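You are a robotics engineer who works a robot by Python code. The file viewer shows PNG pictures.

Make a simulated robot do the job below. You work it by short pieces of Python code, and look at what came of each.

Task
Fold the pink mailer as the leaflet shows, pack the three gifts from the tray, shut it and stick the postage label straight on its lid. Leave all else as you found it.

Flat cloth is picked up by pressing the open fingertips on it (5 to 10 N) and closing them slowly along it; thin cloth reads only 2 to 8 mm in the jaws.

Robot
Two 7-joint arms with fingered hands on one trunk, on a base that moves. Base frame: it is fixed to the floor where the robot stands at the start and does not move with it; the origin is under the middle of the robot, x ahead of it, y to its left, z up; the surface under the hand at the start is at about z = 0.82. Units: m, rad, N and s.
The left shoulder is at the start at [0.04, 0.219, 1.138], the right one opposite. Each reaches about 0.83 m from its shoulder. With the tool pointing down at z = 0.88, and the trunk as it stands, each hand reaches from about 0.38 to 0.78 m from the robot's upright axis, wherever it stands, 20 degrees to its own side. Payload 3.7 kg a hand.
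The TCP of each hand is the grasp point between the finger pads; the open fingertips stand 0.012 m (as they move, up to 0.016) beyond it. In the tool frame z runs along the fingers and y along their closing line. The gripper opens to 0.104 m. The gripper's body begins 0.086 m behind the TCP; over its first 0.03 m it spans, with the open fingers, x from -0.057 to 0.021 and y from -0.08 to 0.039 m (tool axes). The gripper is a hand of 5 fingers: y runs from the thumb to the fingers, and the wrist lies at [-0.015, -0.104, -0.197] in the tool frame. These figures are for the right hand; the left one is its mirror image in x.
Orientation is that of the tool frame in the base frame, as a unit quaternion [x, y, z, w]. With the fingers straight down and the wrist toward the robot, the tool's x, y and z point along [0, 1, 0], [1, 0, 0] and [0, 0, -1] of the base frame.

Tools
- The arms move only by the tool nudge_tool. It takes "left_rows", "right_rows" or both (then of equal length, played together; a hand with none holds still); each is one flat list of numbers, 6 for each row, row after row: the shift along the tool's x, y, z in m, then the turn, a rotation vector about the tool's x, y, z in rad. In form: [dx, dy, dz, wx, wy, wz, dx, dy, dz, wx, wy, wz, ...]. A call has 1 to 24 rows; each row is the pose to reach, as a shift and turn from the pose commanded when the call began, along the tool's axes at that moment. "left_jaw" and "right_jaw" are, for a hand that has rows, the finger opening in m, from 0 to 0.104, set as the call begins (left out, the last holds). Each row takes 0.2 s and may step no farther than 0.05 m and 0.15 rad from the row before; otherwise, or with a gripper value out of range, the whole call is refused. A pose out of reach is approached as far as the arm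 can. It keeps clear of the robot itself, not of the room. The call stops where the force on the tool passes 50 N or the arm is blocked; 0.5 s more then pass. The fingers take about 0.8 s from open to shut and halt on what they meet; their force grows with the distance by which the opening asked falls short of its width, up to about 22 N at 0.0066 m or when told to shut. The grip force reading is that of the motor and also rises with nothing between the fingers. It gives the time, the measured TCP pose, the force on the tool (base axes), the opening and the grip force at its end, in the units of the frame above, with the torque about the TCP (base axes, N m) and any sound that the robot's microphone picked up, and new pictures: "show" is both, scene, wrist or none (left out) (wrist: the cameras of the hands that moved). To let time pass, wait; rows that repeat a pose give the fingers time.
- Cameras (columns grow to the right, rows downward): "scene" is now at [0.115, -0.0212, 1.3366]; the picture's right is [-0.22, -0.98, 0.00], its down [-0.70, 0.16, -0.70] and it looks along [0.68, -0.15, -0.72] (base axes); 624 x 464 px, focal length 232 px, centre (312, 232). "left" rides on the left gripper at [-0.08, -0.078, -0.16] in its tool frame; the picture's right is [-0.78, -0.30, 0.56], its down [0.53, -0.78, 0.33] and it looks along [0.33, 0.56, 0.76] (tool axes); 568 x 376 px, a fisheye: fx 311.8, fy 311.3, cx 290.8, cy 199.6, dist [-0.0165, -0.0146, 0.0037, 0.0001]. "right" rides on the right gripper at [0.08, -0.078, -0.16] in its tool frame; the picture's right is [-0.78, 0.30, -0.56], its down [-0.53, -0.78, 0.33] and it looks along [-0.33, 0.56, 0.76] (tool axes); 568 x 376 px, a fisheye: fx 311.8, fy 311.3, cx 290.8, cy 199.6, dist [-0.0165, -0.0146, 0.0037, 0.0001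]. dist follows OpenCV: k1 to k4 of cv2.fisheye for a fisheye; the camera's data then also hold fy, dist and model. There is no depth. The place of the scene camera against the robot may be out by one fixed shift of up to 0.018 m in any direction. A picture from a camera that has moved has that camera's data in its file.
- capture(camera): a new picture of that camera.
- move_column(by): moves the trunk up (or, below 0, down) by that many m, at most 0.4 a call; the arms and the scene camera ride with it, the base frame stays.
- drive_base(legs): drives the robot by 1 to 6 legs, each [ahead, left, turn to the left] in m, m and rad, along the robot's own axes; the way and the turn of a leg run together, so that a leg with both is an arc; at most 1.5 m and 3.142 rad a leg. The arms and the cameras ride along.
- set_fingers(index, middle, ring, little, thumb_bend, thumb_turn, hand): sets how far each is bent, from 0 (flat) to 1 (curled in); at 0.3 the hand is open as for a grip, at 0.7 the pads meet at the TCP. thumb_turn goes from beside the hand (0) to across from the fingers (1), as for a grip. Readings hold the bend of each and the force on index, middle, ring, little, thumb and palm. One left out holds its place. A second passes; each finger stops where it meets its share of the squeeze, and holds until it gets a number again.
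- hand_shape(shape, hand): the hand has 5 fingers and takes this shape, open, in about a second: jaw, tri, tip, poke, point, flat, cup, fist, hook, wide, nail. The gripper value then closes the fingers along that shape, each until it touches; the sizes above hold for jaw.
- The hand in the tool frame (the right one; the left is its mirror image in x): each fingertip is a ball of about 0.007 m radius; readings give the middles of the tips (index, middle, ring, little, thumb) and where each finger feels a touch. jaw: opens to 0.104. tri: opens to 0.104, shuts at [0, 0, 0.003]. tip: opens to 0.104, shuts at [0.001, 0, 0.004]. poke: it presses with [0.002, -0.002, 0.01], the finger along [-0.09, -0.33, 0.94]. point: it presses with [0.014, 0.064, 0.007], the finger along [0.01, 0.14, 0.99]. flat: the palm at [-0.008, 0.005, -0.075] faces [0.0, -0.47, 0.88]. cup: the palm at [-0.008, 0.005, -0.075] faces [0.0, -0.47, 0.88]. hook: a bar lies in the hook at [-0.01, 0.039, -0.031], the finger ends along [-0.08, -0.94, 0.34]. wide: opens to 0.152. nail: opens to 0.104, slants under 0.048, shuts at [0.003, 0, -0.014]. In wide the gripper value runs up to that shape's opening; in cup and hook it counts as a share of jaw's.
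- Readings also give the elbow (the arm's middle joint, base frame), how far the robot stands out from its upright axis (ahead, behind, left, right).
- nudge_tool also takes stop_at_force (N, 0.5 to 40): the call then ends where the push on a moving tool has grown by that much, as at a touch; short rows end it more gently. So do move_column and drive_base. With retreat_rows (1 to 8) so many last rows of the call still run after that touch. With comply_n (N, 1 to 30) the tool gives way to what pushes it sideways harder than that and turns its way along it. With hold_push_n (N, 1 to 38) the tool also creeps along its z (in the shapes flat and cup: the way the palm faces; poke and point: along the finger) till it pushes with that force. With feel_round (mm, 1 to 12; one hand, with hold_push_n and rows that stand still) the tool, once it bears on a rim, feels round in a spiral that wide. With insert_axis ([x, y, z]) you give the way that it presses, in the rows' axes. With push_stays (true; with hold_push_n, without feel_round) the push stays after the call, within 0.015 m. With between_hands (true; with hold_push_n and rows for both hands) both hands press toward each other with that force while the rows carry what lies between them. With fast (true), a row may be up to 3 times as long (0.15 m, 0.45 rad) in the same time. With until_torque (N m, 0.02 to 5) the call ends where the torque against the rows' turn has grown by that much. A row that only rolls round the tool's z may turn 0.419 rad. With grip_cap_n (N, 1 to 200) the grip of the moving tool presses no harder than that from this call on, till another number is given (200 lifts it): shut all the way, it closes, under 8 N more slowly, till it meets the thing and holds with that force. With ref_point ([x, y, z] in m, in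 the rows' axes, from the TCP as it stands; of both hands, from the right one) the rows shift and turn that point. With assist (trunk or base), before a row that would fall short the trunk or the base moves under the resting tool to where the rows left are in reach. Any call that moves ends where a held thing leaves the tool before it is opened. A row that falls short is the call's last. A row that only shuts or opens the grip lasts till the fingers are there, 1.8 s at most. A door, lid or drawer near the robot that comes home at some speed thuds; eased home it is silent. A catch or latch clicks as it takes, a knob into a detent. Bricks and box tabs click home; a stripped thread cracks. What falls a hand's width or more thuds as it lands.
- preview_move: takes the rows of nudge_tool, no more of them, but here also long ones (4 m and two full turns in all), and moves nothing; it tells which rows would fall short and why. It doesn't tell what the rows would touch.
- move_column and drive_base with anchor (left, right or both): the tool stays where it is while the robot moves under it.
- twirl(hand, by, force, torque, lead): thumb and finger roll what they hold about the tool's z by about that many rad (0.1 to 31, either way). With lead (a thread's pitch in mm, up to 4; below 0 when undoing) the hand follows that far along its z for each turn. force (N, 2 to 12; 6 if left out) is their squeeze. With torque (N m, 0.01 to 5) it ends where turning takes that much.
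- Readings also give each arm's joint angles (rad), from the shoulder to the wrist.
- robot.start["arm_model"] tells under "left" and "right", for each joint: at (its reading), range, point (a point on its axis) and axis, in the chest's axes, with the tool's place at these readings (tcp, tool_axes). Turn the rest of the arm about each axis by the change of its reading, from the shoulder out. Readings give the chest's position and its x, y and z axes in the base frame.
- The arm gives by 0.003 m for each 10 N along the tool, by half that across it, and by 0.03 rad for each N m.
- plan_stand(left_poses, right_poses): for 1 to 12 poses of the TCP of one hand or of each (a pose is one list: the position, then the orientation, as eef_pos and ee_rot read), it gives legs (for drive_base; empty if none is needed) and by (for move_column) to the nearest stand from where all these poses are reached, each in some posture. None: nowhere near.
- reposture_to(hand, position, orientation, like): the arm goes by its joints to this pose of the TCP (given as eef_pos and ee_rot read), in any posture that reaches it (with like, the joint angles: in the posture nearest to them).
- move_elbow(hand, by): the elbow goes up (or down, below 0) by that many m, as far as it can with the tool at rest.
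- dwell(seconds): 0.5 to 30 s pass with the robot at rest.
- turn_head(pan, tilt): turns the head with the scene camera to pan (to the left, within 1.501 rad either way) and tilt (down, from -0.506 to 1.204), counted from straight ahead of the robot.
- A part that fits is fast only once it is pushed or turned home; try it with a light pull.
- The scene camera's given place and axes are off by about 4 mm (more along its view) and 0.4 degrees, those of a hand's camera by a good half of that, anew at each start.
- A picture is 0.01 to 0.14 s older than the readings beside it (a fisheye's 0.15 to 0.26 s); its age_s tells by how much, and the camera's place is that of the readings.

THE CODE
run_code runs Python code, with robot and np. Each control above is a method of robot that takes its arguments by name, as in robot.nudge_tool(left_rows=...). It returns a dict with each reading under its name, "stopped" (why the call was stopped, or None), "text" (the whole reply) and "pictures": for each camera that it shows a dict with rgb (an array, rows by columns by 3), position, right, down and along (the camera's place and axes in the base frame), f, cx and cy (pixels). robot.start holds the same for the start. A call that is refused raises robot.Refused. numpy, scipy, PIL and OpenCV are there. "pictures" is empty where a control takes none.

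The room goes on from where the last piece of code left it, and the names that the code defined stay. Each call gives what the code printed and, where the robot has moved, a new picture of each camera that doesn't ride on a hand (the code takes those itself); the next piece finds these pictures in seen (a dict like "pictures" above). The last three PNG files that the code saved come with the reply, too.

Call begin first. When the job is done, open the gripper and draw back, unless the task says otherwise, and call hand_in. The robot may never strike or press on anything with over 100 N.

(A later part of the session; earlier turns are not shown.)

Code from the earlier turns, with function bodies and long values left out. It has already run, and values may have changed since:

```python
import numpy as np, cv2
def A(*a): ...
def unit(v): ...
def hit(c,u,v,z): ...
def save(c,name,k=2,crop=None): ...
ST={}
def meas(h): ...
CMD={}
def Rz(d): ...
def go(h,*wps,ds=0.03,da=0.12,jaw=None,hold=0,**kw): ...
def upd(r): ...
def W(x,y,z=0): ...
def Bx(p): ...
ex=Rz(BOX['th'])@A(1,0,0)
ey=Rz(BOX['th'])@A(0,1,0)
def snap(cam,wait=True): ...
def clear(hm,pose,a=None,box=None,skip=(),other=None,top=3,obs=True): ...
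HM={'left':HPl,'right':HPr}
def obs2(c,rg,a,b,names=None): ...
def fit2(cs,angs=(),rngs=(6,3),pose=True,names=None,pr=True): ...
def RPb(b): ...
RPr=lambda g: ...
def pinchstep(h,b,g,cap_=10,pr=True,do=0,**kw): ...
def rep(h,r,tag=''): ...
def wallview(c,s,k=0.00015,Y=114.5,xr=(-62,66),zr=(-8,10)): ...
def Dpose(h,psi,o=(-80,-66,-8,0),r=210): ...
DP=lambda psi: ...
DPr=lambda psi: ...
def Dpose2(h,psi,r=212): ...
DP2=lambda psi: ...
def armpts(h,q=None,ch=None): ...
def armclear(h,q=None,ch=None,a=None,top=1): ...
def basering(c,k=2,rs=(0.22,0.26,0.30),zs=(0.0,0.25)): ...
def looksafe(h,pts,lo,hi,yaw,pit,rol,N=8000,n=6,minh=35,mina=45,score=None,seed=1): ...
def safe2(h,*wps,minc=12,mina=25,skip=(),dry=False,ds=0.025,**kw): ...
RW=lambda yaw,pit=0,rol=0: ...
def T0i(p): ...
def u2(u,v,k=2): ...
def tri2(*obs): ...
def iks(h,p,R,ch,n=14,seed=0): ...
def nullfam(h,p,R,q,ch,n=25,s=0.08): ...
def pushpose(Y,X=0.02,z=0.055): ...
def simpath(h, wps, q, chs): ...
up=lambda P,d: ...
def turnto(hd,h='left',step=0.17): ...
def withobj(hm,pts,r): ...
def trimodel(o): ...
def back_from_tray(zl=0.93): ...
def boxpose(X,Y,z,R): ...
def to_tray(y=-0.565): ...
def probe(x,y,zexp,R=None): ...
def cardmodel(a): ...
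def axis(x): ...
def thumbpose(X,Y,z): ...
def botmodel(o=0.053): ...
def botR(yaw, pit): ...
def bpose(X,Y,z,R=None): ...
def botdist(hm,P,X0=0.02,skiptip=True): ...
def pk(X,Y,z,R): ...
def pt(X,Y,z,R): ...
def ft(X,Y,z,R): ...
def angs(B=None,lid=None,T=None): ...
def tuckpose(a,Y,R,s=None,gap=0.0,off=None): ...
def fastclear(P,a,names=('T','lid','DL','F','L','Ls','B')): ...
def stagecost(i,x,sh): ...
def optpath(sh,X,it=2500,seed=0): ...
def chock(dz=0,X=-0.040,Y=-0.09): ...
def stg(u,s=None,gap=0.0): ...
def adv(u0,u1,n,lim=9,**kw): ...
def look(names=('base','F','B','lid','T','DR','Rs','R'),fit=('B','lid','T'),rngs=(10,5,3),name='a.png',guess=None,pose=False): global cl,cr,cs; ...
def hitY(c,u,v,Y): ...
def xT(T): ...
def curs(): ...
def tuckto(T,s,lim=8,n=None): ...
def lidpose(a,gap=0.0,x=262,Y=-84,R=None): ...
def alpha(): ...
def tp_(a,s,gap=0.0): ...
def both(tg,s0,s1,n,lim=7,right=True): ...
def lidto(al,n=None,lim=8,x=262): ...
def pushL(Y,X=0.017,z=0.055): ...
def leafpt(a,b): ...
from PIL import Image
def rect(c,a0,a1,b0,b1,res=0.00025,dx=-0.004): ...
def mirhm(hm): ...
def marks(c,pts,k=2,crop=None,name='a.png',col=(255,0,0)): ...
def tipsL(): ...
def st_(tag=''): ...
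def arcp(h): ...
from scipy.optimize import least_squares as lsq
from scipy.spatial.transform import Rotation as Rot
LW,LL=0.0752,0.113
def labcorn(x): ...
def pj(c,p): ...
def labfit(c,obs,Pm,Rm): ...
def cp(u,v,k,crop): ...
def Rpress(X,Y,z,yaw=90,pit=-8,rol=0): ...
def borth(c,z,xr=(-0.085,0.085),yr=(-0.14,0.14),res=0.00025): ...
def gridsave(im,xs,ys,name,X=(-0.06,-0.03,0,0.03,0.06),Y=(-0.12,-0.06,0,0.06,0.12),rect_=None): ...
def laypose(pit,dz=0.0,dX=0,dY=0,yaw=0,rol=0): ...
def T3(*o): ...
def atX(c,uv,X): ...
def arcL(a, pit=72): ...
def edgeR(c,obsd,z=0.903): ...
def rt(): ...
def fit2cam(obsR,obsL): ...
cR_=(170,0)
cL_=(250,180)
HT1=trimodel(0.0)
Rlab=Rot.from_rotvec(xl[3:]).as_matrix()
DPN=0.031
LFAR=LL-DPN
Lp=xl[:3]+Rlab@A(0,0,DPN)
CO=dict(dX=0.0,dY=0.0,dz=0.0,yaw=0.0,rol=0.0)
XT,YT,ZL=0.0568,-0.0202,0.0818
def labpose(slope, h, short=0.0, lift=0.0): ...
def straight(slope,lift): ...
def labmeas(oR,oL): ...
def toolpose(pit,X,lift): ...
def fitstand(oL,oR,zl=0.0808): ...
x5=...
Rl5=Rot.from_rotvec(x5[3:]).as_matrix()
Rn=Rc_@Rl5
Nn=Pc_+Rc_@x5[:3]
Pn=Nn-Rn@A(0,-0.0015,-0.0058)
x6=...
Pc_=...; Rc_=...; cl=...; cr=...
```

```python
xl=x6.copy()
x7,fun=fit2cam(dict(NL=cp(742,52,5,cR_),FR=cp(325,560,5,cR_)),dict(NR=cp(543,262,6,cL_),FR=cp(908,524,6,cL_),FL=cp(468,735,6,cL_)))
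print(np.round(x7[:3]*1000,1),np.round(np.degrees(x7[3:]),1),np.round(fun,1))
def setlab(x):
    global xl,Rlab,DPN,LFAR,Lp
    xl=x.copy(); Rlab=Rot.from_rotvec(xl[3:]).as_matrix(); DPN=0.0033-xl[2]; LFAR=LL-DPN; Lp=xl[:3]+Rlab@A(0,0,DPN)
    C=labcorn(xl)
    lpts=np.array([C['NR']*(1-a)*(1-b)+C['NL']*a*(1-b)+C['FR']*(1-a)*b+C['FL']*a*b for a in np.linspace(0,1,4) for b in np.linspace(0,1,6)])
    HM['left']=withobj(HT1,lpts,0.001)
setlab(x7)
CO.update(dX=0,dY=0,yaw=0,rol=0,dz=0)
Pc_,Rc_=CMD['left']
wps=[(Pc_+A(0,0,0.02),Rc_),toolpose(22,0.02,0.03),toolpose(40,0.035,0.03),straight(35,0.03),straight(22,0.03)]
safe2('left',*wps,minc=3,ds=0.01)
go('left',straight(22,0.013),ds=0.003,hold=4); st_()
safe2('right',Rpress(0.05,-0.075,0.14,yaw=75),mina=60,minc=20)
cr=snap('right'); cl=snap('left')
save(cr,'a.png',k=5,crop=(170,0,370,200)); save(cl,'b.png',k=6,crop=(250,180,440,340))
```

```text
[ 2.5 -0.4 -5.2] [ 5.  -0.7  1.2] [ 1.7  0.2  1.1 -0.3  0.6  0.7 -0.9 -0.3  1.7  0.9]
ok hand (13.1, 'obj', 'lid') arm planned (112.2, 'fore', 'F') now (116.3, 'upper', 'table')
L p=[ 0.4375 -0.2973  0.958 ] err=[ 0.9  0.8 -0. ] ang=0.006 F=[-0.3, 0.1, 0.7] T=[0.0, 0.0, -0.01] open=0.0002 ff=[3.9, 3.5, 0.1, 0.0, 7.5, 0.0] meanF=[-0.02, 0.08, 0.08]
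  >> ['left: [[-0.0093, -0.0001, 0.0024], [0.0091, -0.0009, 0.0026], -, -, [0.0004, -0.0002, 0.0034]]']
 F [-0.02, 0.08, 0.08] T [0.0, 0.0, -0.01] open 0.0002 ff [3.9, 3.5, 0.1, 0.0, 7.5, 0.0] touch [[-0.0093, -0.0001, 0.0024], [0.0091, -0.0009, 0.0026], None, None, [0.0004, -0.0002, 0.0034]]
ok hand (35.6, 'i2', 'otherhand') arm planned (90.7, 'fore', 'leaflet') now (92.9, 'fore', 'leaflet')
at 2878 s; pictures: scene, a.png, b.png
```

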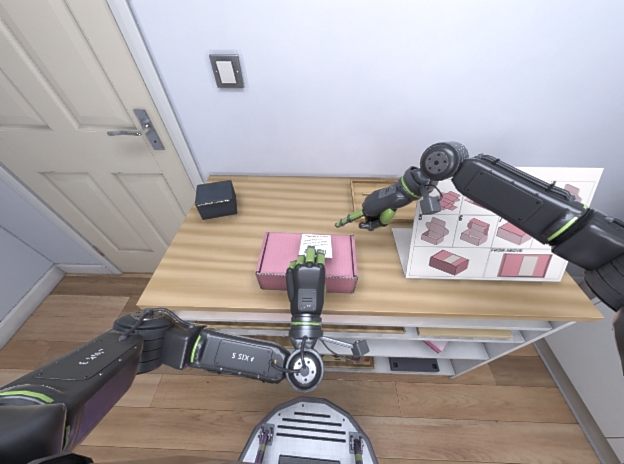

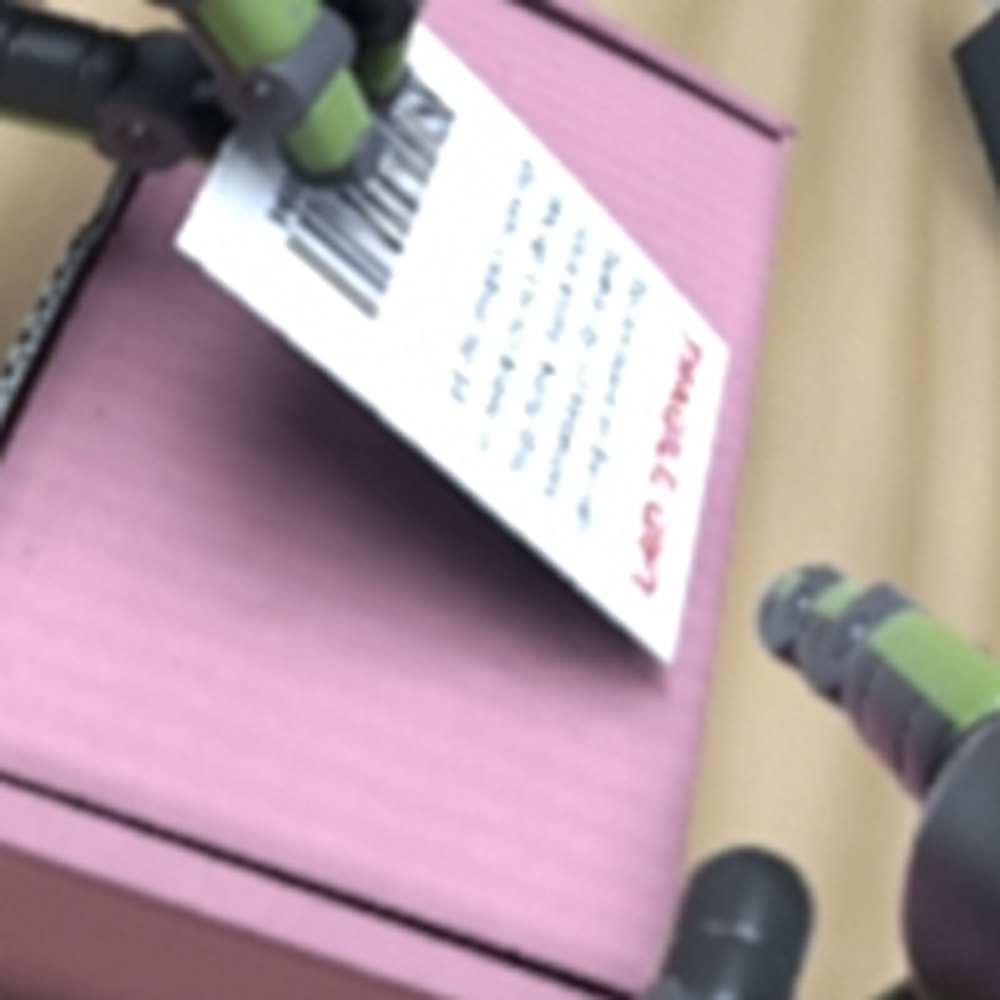

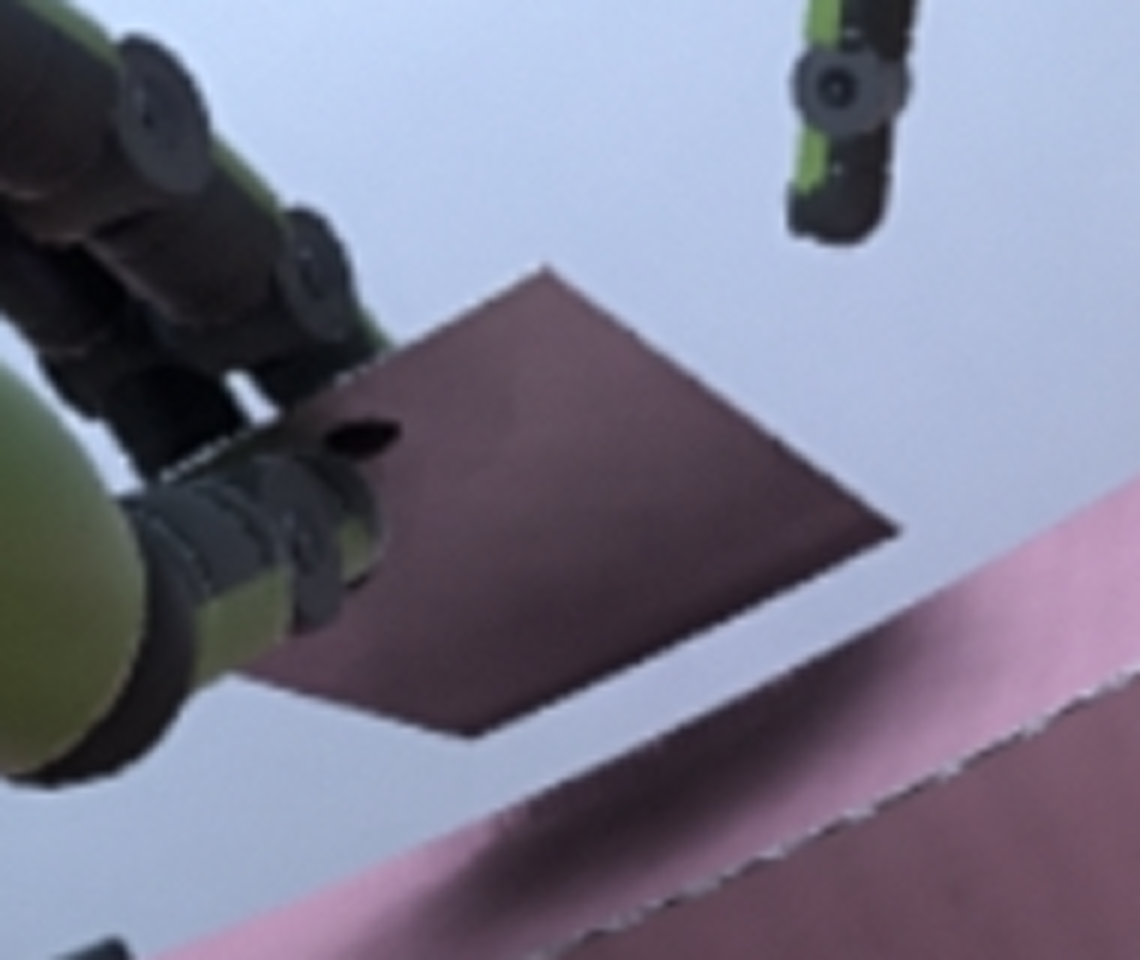

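```python
oR=dict(NR=cp(172,241,5,cR_),FR=cp(668,668,5,cR_),FL=cp(731,346,5,cR_))
oL=dict(NR=cp(547,263,6,cL_),FR=cp(908,529,6,cL_),FL=cp(473,742,6,cL_))
Q=labmeas(oR,oL)
for uv in [(1130,480),(950,585),(520,803),(180,950)]: print('left back edge',atX(cl,cp(*uv,6,cL_),0.067))
for uv in [(785,160),(755,400),(715,660),(680,900)]: print('right back edge',np.round(Bx(hit(cr,*cp(*uv,5,cR_),0.9038))*1000,1))
for uv in [(540,12),(775,134),(10,779),(600,992)]: print('right gaps',np.round(Bx(hit(cr,*cp(*uv,5,cR_),0.9038))*1000,1))
HT1=trimodel(0.0)
for slope in (18,22,26,30,34,38):
    for h in (0.032,0.028,0.024,0.021,0.019):
        c_=clear(HT1,labpose(slope,h),top=1)[0]
        print(slope,h,c_[0],c_[1],c_[2],end=' | ')
    print()
print(ST['left_joint angles'],ST['left_elbow'],armclear('left',top=2))
```

```text
NR [-52.8 -60.4 136.5] [-0.15  1.73 -1.34 -0.29]
FR [ 52.9 -59.6  93.4] [-0.16  0.48 -0.51 -0.05]
FL [53.6 16.4 95.8] [-0.42  2.   -1.8  -0.43]
long 0.46 slope 22.2
far -0.51 centre [ 53.3 -21.6  94.6]
left back edge [ 67.  -90.4  82.1]
left back edge [ 67.  -59.2  81.7]
left back edge [67.  18.6 81.5]
left back edge [67.  90.9 81.2]
right back edge [ 67.8 109.   81.8]
right back edge [69.  23.9 81.8]
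right back edge [ 68.7 -44.1  81.8]
right back edge [ 69.  -94.   81.8]
right gaps [ -2.6 112.4  81.8]
right gaps [ 64.  117.   81.8]
right gaps [ -43.5 -115.8   81.8]
right gaps [  56.8 -115.4   81.8]
18 0.032 4.3 t2 F | 18 0.028 0.7 t2 F | 18 0.024 -2.6 t2 F | 18 0.021 -5.7 t2 F | 18 0.019 -7.7 t2 F | 
22 0.032 6.8 t2 F | 22 0.028 3.0 t2 lid | 22 0.024 -0.9 t2 F | 22 0.021 -3.9 t2 F | 22 0.019 -5.8 t2 F | 
26 0.032 8.5 t2 lid | 26 0.028 4.7 t2 lid | 26 0.024 1.1 t2 F | 26 0.021 -1.9 t2 F | 26 0.019 -3.7 t2 F | 
30 0.032 10.1 t2 lid | 30 0.028 6.4 t2 lid | 30 0.024 3.0 t2 lid | 30 0.021 0.3 t2 F | 30 0.019 -1.6 t2 F | 
34 0.032 11.9 t2 lid | 34 0.028 8.2 t2 lid | 34 0.024 4.7 t2 lid | 34 0.021 2.0 t2 F | 34 0.019 0.0 t2 F | 
38 0.032 13.6 t2 lid | 38 0.028 10.0 t2 lid | 38 0.024 6.5 t2 lid | 38 0.021 3.5 t2 F | 38 0.019 1.5 t2 F | 
[0.675, 0.335, -1.688, 1.895, -1.278, -1.723, 1.611] [0.2289, -0.0, 0.9527] [(118.4, 'upper', 'table'), (131.3, 'fore', 'F')]
at 2878 s; pictures: none, as the robot has not moved
```

```python
CO.update(dX=0.0052,dY=0.0015,rol=-1.0,yaw=0.0)
go('left',straight(21,0.006),straight(20,0.0005),ds=0.0012,da=0.015,hold=2)
pB=labpose(28,0.026)
print(clear(HT1,pB,top=2))
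go('left',labpose(23,0.031),pB,ds=0.001,da=0.015,hold=4); st_()
cr=snap('right'); cl=snap('left')
save(cr,'a.png',k=5,crop=(170,0,370,200)); save(cl,'b.png',k=6,crop=(250,170,440,330))
im,xs,ys=borth(cr,0.0815); gridsave(im,xs,ys,'c.png')
```

```text
L p=[ 0.4407 -0.2955  0.943 ] err=[0.3 1.  0.9] ang=0.007 F=[0.5, -0.2, -0.5] T=[0.01, 0.0, -0.01] open=0.0002 ff=[4.1, 3.7, 0.0, 0.1, 7.8, 0.1] meanF=[-0.41, 0.22, -0.06]
  >> ['left: [[-0.0088, -0.0002, 0.0038], [0.0085, 0.0009, 0.0034], -, -, [0.0001, 0.0004, 0.0029]]']
[(3.2, 't2', 'lid'), (4.1, 't2', 'T')]
L p=[ 0.4369 -0.2974  0.9325] err=[-0.8 -0.9  0.3] ang=0.005 F=[1.0, -0.7, 0.0] T=[-0.05, -0.02, 0.01] open=0.0002 ff=[5.0, 3.4, 0.0, 0.0, 8.1, 0.0] meanF=[0.26, -0.12, 0.16]
  >> ['left: [[-0.0086, -0.0006, 0.0049], [0.009, -0.0002, 0.0034], -, -, [-0.0004, -0.0007, 0.0022]]']
 F [0.26, -0.12, 0.16] T [-0.05, -0.02, 0.01] open 0.0002 ff [5.0, 3.4, 0.0, 0.0, 8.1, 0.0] touch [[-0.0086, -0.0006, 0.0049], [0.009, -0.0002, 0.0034], None, None, [-0.0004, -0.0007, 0.0022]]
at 2887 s; pictures: scene, a.png, b.png, c.png
```

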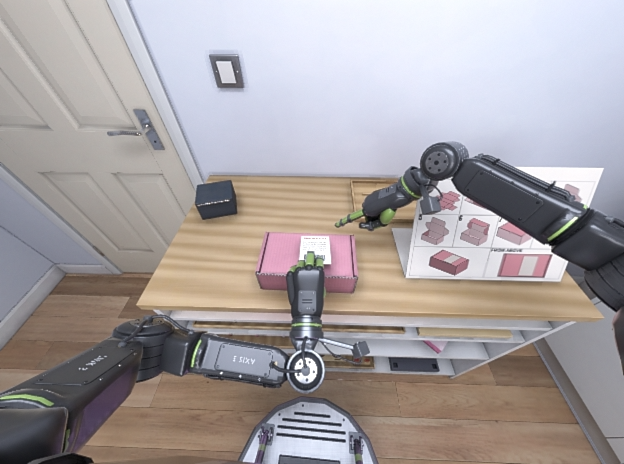

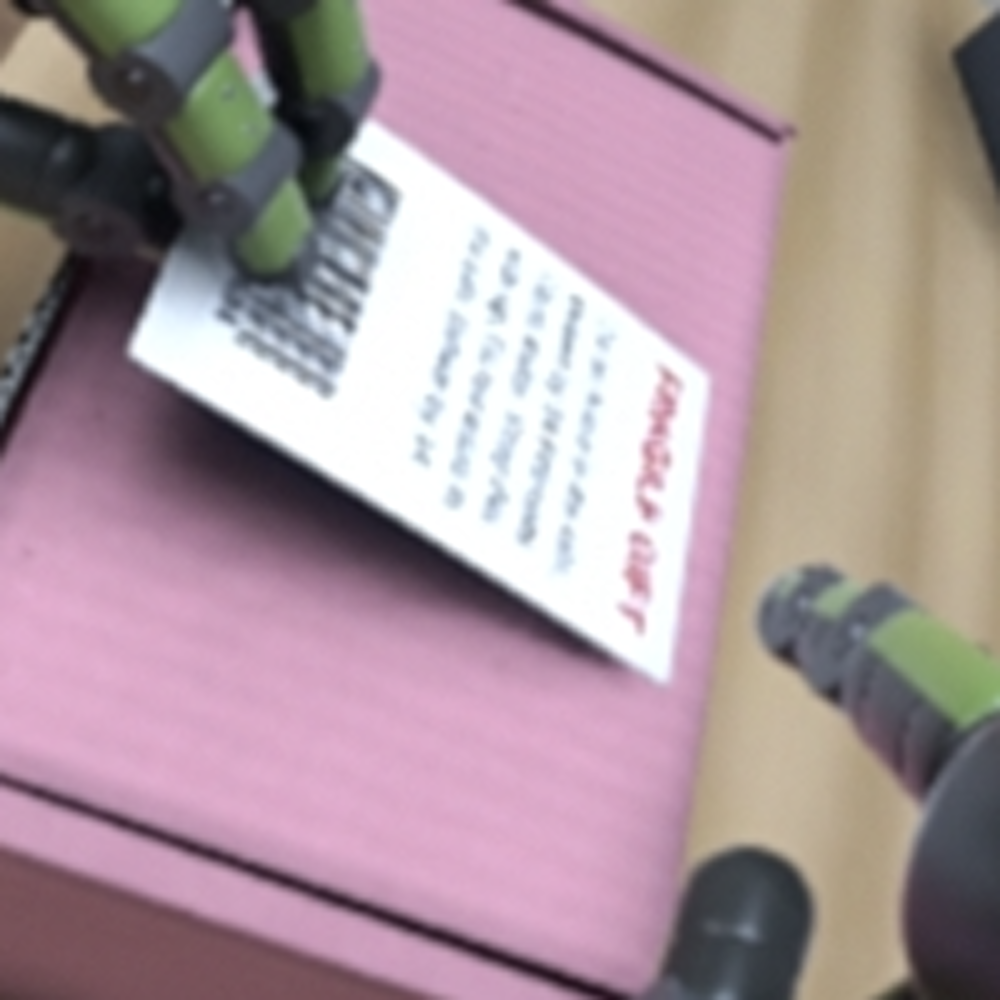

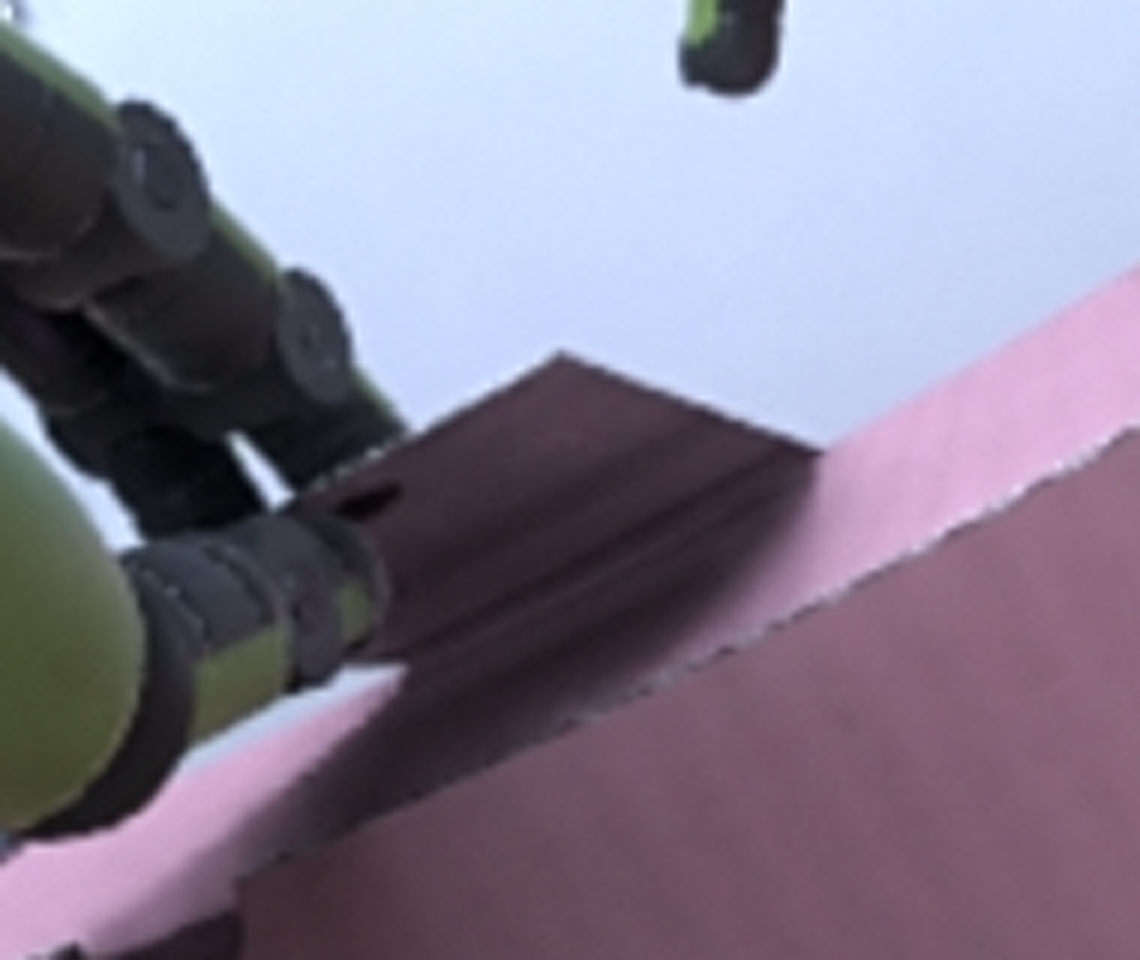

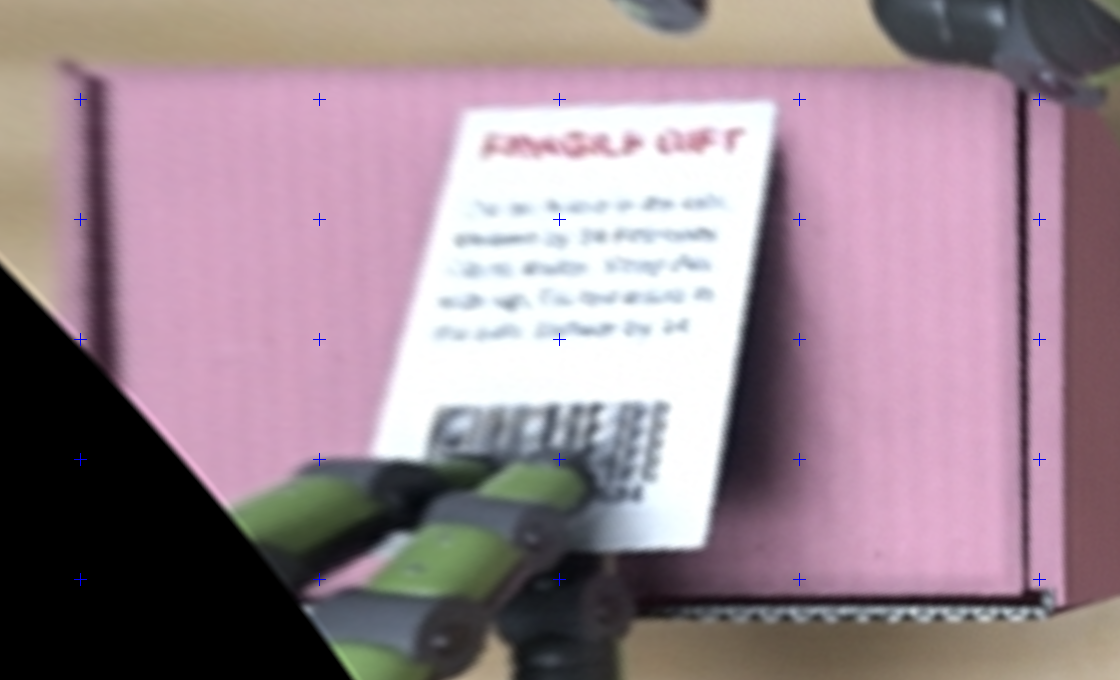

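```python
cL2=(250,170)
oR=dict(NR=cp(125,355,5,cR_),FR=cp(667,688,5,cR_),FL=cp(712,378,5,cR_))
oL=dict(NR=cp(562,349,6,cL2),FR=cp(828,455,6,cL2),FL=cp(410,664,6,cL2))
Q=labmeas(oR,oL)
cs=snap('scene'); im,xs,ys=borth(cs,0.083); gridsave(im,xs,ys,'a.png')
save(cl,'b.png',k=3,crop=(250,100,568,376))
```

```text
NR [-52.3 -59.  110.1] [ 0.   -0.01  0.01  0.  ]
FR [ 59.7 -54.7  81.3] [-0.13  0.4  -0.41 -0.03]
FL [57.  20.  83.4] [-0.24  1.17 -1.05 -0.2 ]
long 2.15 slope 14.4
far 2.05 centre [ 58.4 -17.4  82.4]
at 2887 s; pictures: scene, a.png, b.png
```

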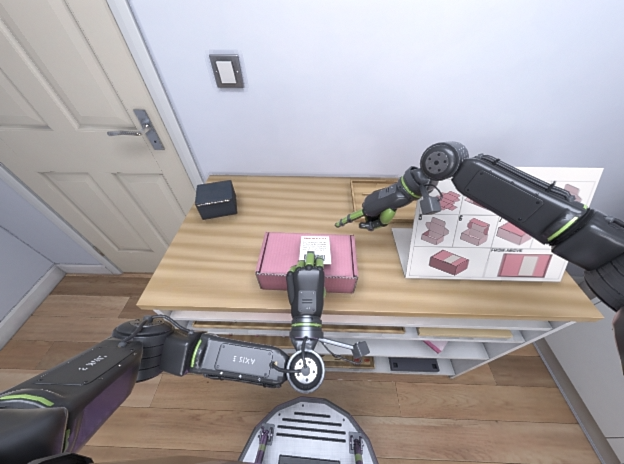

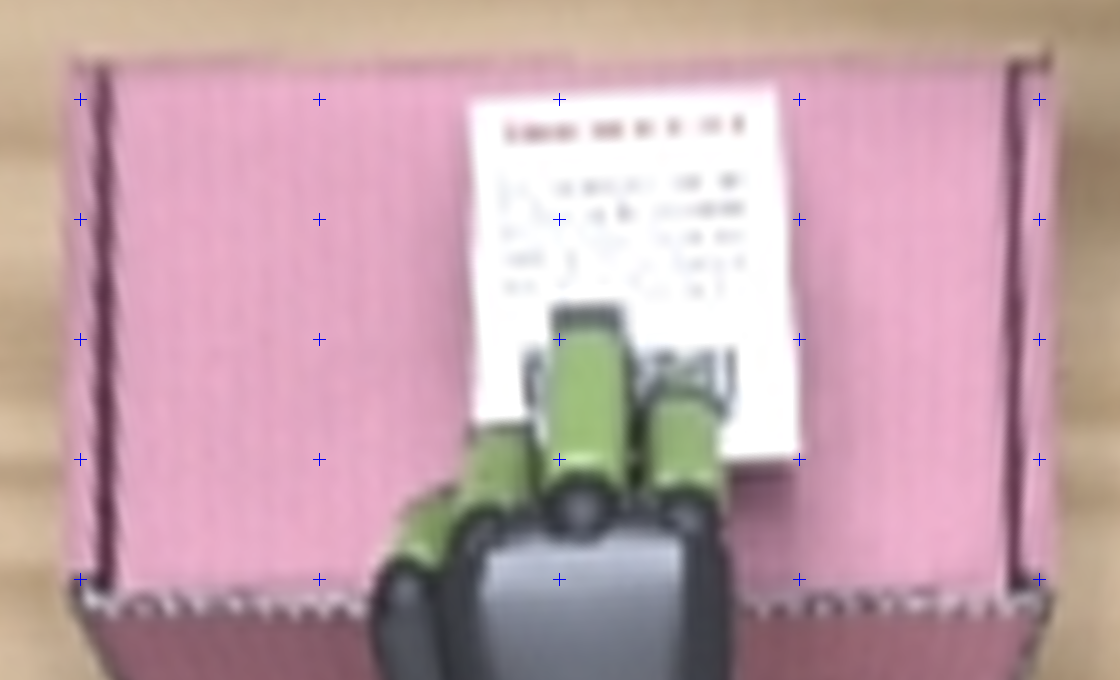

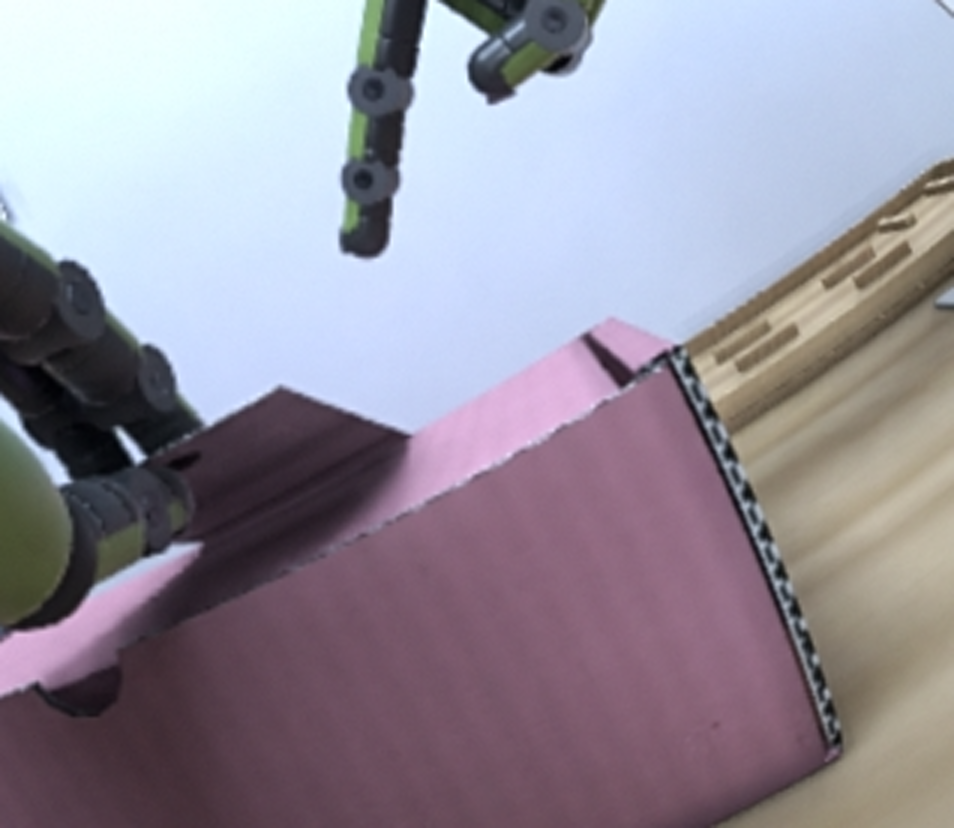

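```python
def twist(dyaw,droll=0,dX=0,dY=0,dz=0):
    P,R=CMD['left']; c=P+R@Lp
    fw=unit(W(XT,YT,ZL)-c)
    Rr=Rz(dyaw)@Rot.from_rotvec(fw*np.radians(droll)).as_matrix()
    return (c+Rr@(P-c)+ex*dX+ey*dY+A(0,0,dz),Rr@R)
go('left',twist(-2.2,-1.0,dY=0.001),ds=0.001,da=0.008,hold=5); st_()
cr=snap('right'); cl=snap('left'); cs=snap('scene')
save(cr,'a.png',k=5,crop=(170,0,370,200)); save(cl,'b.png',k=6,crop=(250,170,440,330))
im,xs,ys=borth(cr,0.0815); im2,_,_=borth(cs,0.083); Image.fromarray(np.vstack([im,im2])).save('c.png')
```

```text
L p=[ 0.4371 -0.2953  0.9321] err=[-0.5  0.1 -0.1] ang=0.010 F=[-0.8, -0.9, 0.5] T=[0.01, -0.06, -0.02] open=0.0002 ff=[4.9, 3.6, 0.0, 0.0, 8.2, 0.1] meanF=[-0.08, 0.33, 0.48]
  >> ['left: [[-0.0092, 0.0001, 0.0048], [0.0094, 0.0001, 0.0043], -, -, [0.0009, -0.0024, 0.0013]]']
 F [-0.08, 0.33, 0.48] T [0.01, -0.06, -0.02] open 0.0002 ff [4.9, 3.6, 0.0, 0.0, 8.2, 0.1] touch [[-0.0092, 0.0001, 0.0048], [0.0094, 0.0001, 0.0043], None, None, [0.0009, -0.0024, 0.0013]]
at 2891 s; pictures: scene, a.png, b.png, c.png
```

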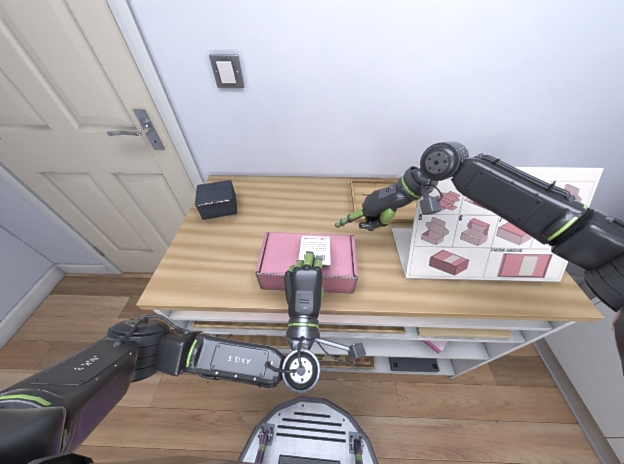

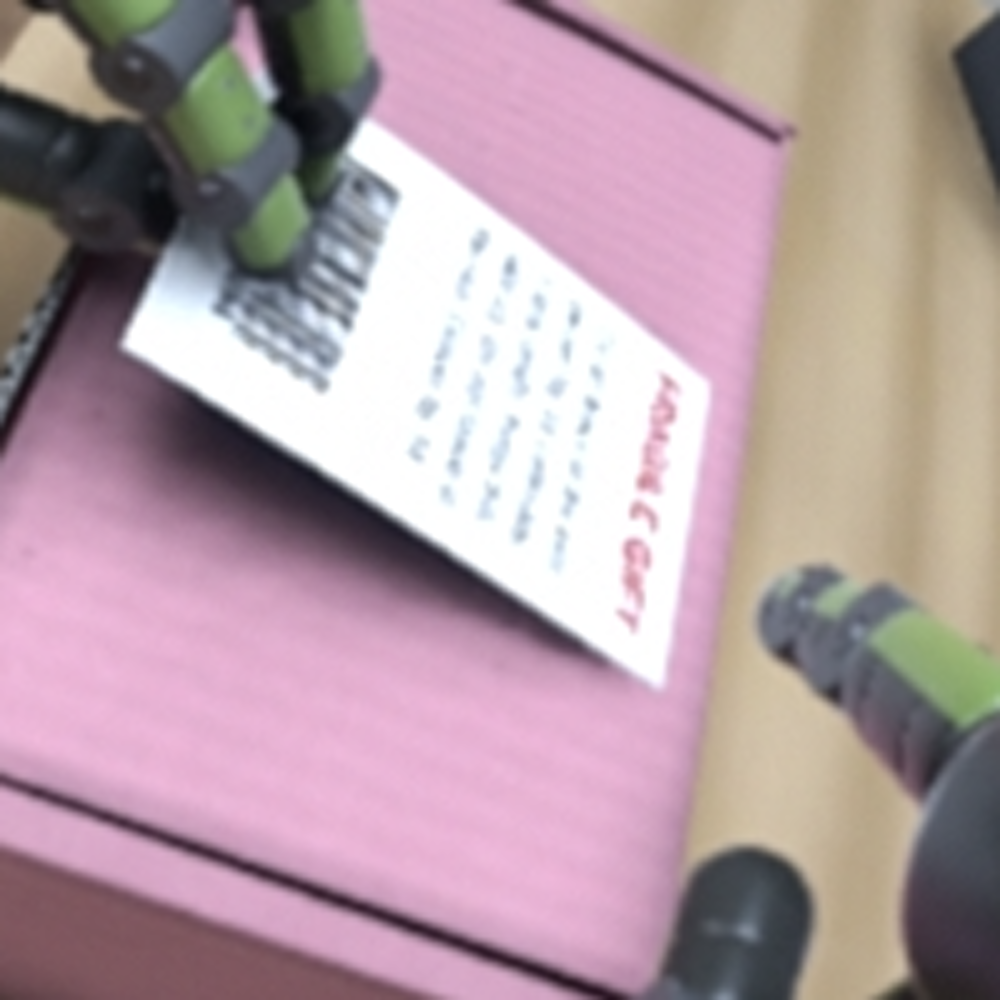

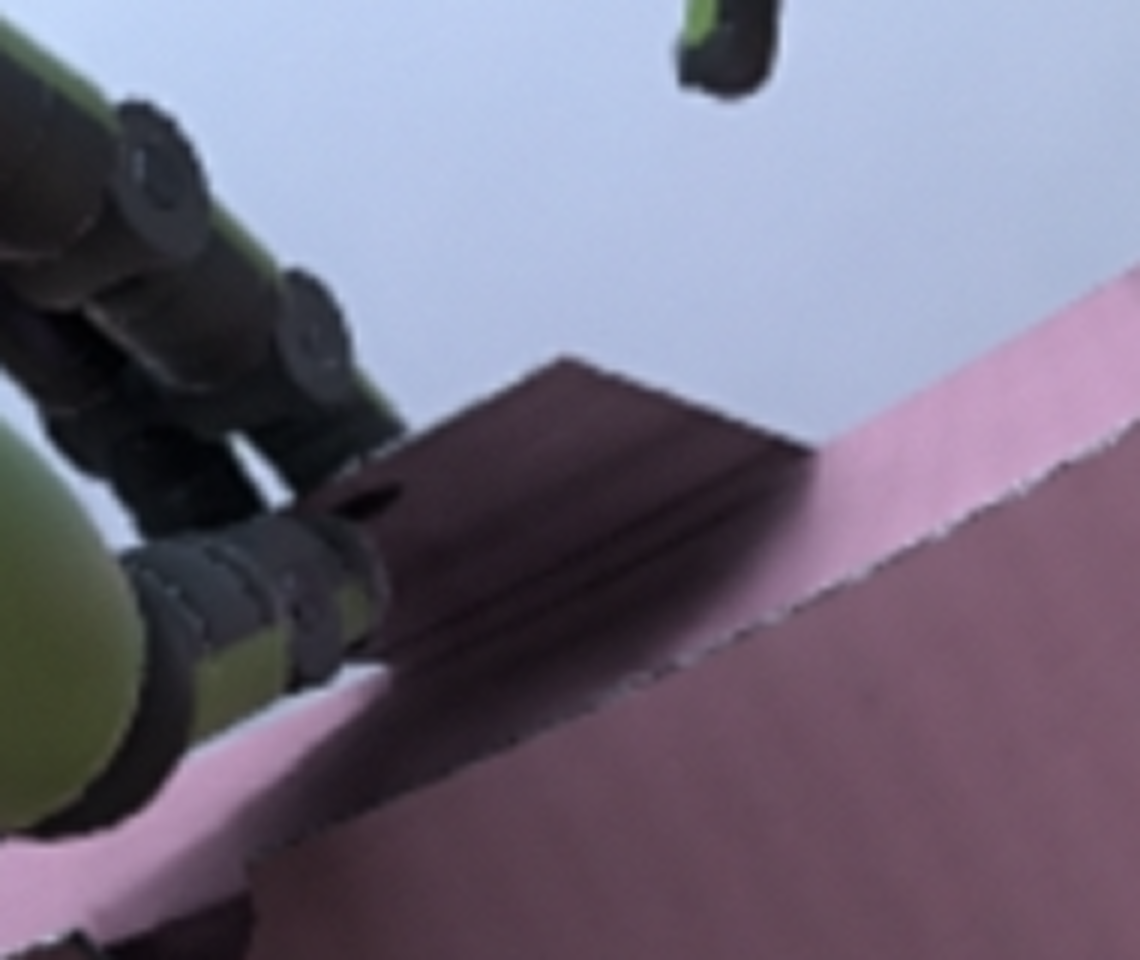

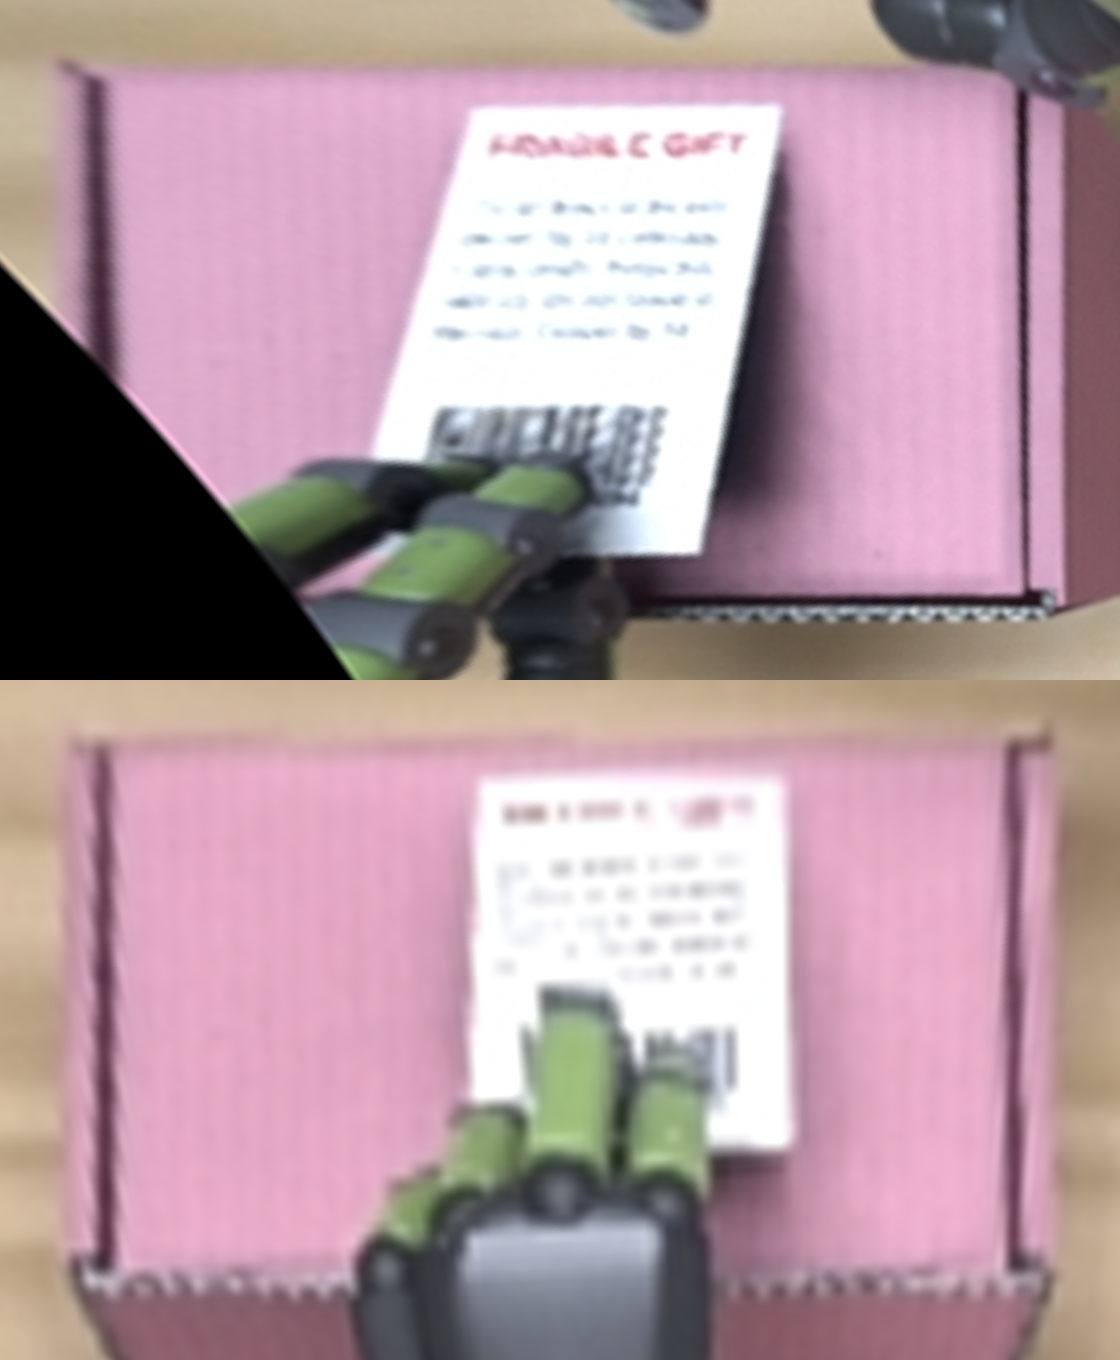

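```python
go('left',twist(-0.7,0,dY=-0.0012,dX=0.0005),ds=0.0007,da=0.005,hold=4); st_()
safe2('right',Rpress(0.044,-0.04,0.118,yaw=75),Rpress(0.044,-0.0205,0.104,yaw=75),mina=60,minc=8,ds=0.008)
go('right',CMD['right'],hold=3,quiet=True); print(rt())
z=0.104
for i in range(16):
    z-=0.001 if z<0.0995 else 0.002
    go('right',Rpress(0.044,-0.0205,z,yaw=75),hold=2,quiet=True)
    f=ST['right_finger forces'][0]; print(round(z,4),rt(),f)
    if f>=1.0: break
cr=snap('right'); cl=snap('left')
im,xs,ys=borth(cr,0.0815); gridsave(im,xs,ys,'a.png'); save(cl,'b.png',k=6,crop=(250,170,440,330))
```

```text
L p=[ 0.4381 -0.2959  0.9336] err=[0.  0.7 1.4] ang=0.006 F=[0.9, 0.3, -1.1] T=[0.0, -0.02, 0.04] open=0.0002 ff=[4.6, 3.6, 0.0, 0.1, 8.1, 0.0] meanF=[-0.14, 0.21, 0.2]
  >> ['left: [[-0.0094, 0.0003, 0.0051], [0.0096, -0.001, 0.004], -, -, [-0.0004, -0.0016, 0.002]]']
 F [-0.14, 0.21, 0.2] T [0.0, -0.02, 0.04] open 0.0002 ff [4.6, 3.6, 0.0, 0.1, 8.1, 0.0] touch [[-0.0094, 0.0003, 0.0051], [0.0096, -0.001, 0.004], None, None, [-0.0004, -0.0016, 0.002]]
ok hand (14.6, 'i2', 'lid') arm planned (89.9, 'fore', 'leaflet') now (97.7, 'fore', 'leaflet')
[ 43.5 -20.  103.7]
0.102 [ 43.3 -19.5 103. ] 0.0
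0.1 [ 43.5 -19.8 100.6] 0.0
0.098 [ 42.2 -18.1  98.6] 0.0
0.097 [ 42.2 -18.6  98.4] 0.1
0.096 [ 42.6 -19.9  97. ] 0.0
0.095 [ 41.9 -18.8  96.7] 0.0
0.094 [ 43.  -19.5  96.3] 0.8
0.093 [ 43.9 -17.3  96. ] 0.0
0.092 [ 42.9 -18.9  94.8] 3.2
at 2905 s; pictures: scene, a.png, b.png
```

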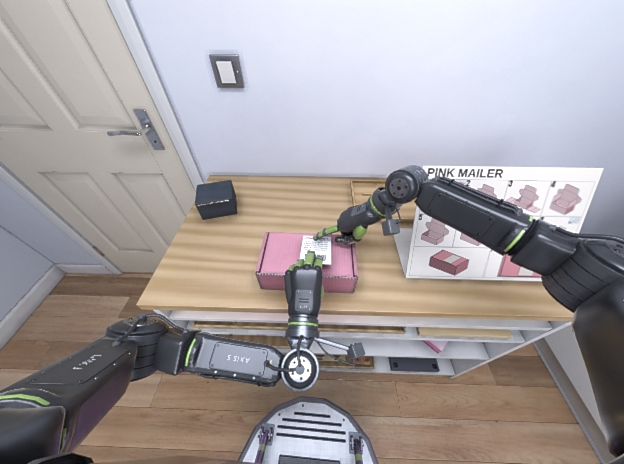

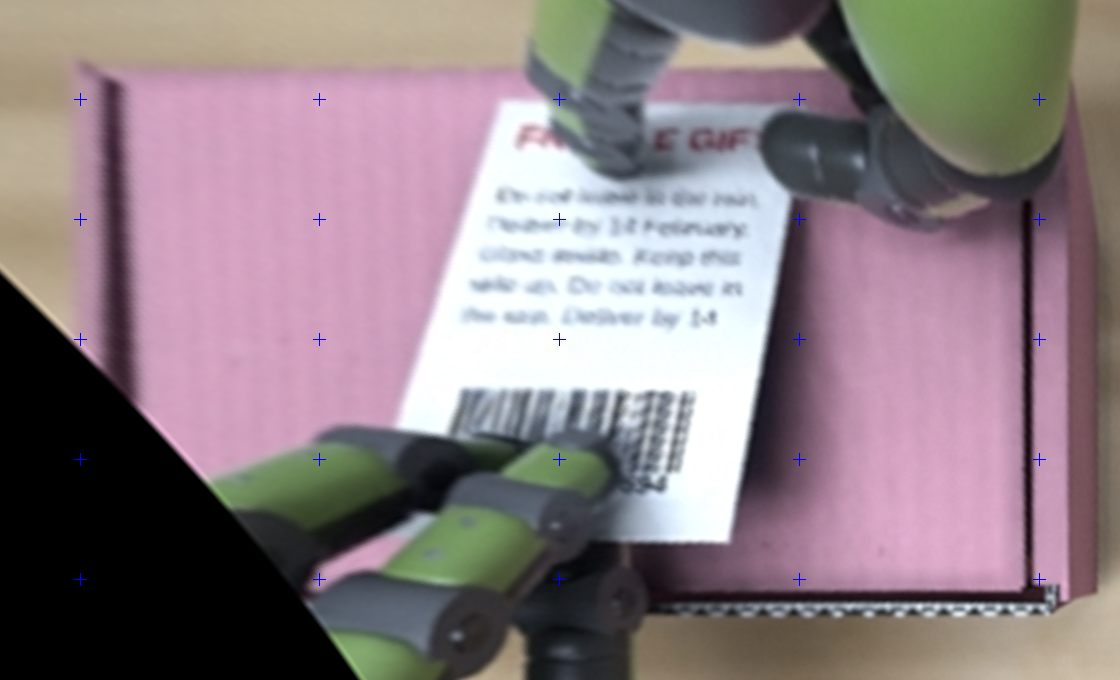

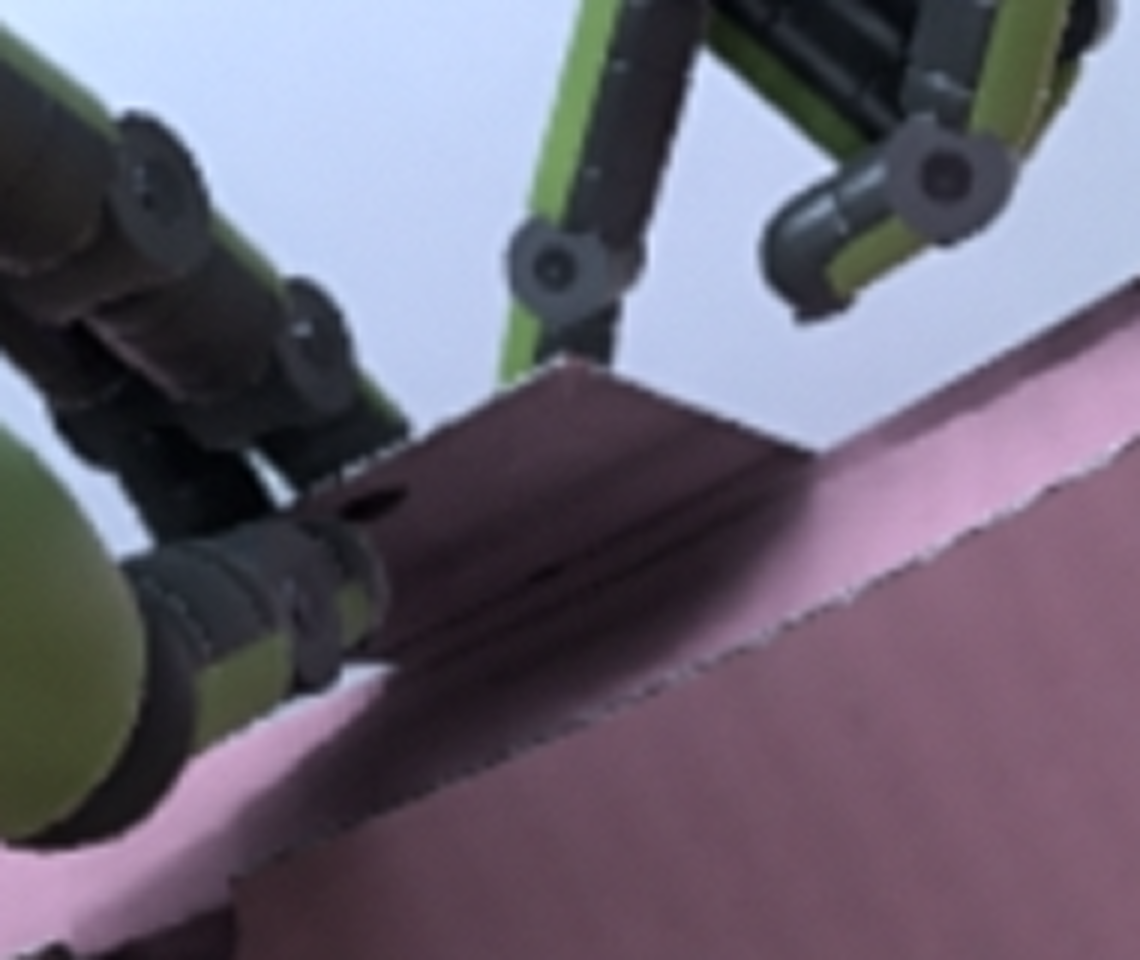

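```python
for i in range(5):
    r=robot.dwell(seconds=0.5); upd(r)
    print(ST['right_finger forces'][0],ST['right_mean force'],ST['right_fingertips'][0],ST['right_bend'][0],ST['left_finger forces'],ST['left_mean force'])
```

```text
3.0 [0.76, -0.05, 2.07] [0.0123, 0.0965, -0.0235] 0.0 [4.7, 3.0, 0.0, 0.0, 8.0, 0.1] [-0.32, -0.33, -0.2]
1.5 [0.63, 0.61, 3.19] [0.0127, 0.0957, -0.0239] 0.0 [4.7, 3.1, 0.0, 0.0, 7.9, 0.1] [-1.2, -0.44, -0.54]
1.2 [0.34, -0.21, 0.35] [0.0105, 0.097, -0.0272] 0.0 [4.8, 3.1, 0.0, 0.0, 8.1, 0.1] [-0.56, 0.32, 0.4]
3.0 [0.39, 0.26, 2.14] [0.0126, 0.0964, -0.0237] 0.0 [4.5, 3.9, 0.1, 0.1, 8.7, 0.0] [-0.06, 0.43, -0.11]
2.3 [0.9, 0.35, 2.03] [0.0119, 0.0973, -0.0258] 0.0 [4.6, 3.9, 0.1, 0.0, 8.7, 0.0] [-0.34, 0.05, -0.11]
at 2907 s; pictures: scene
```

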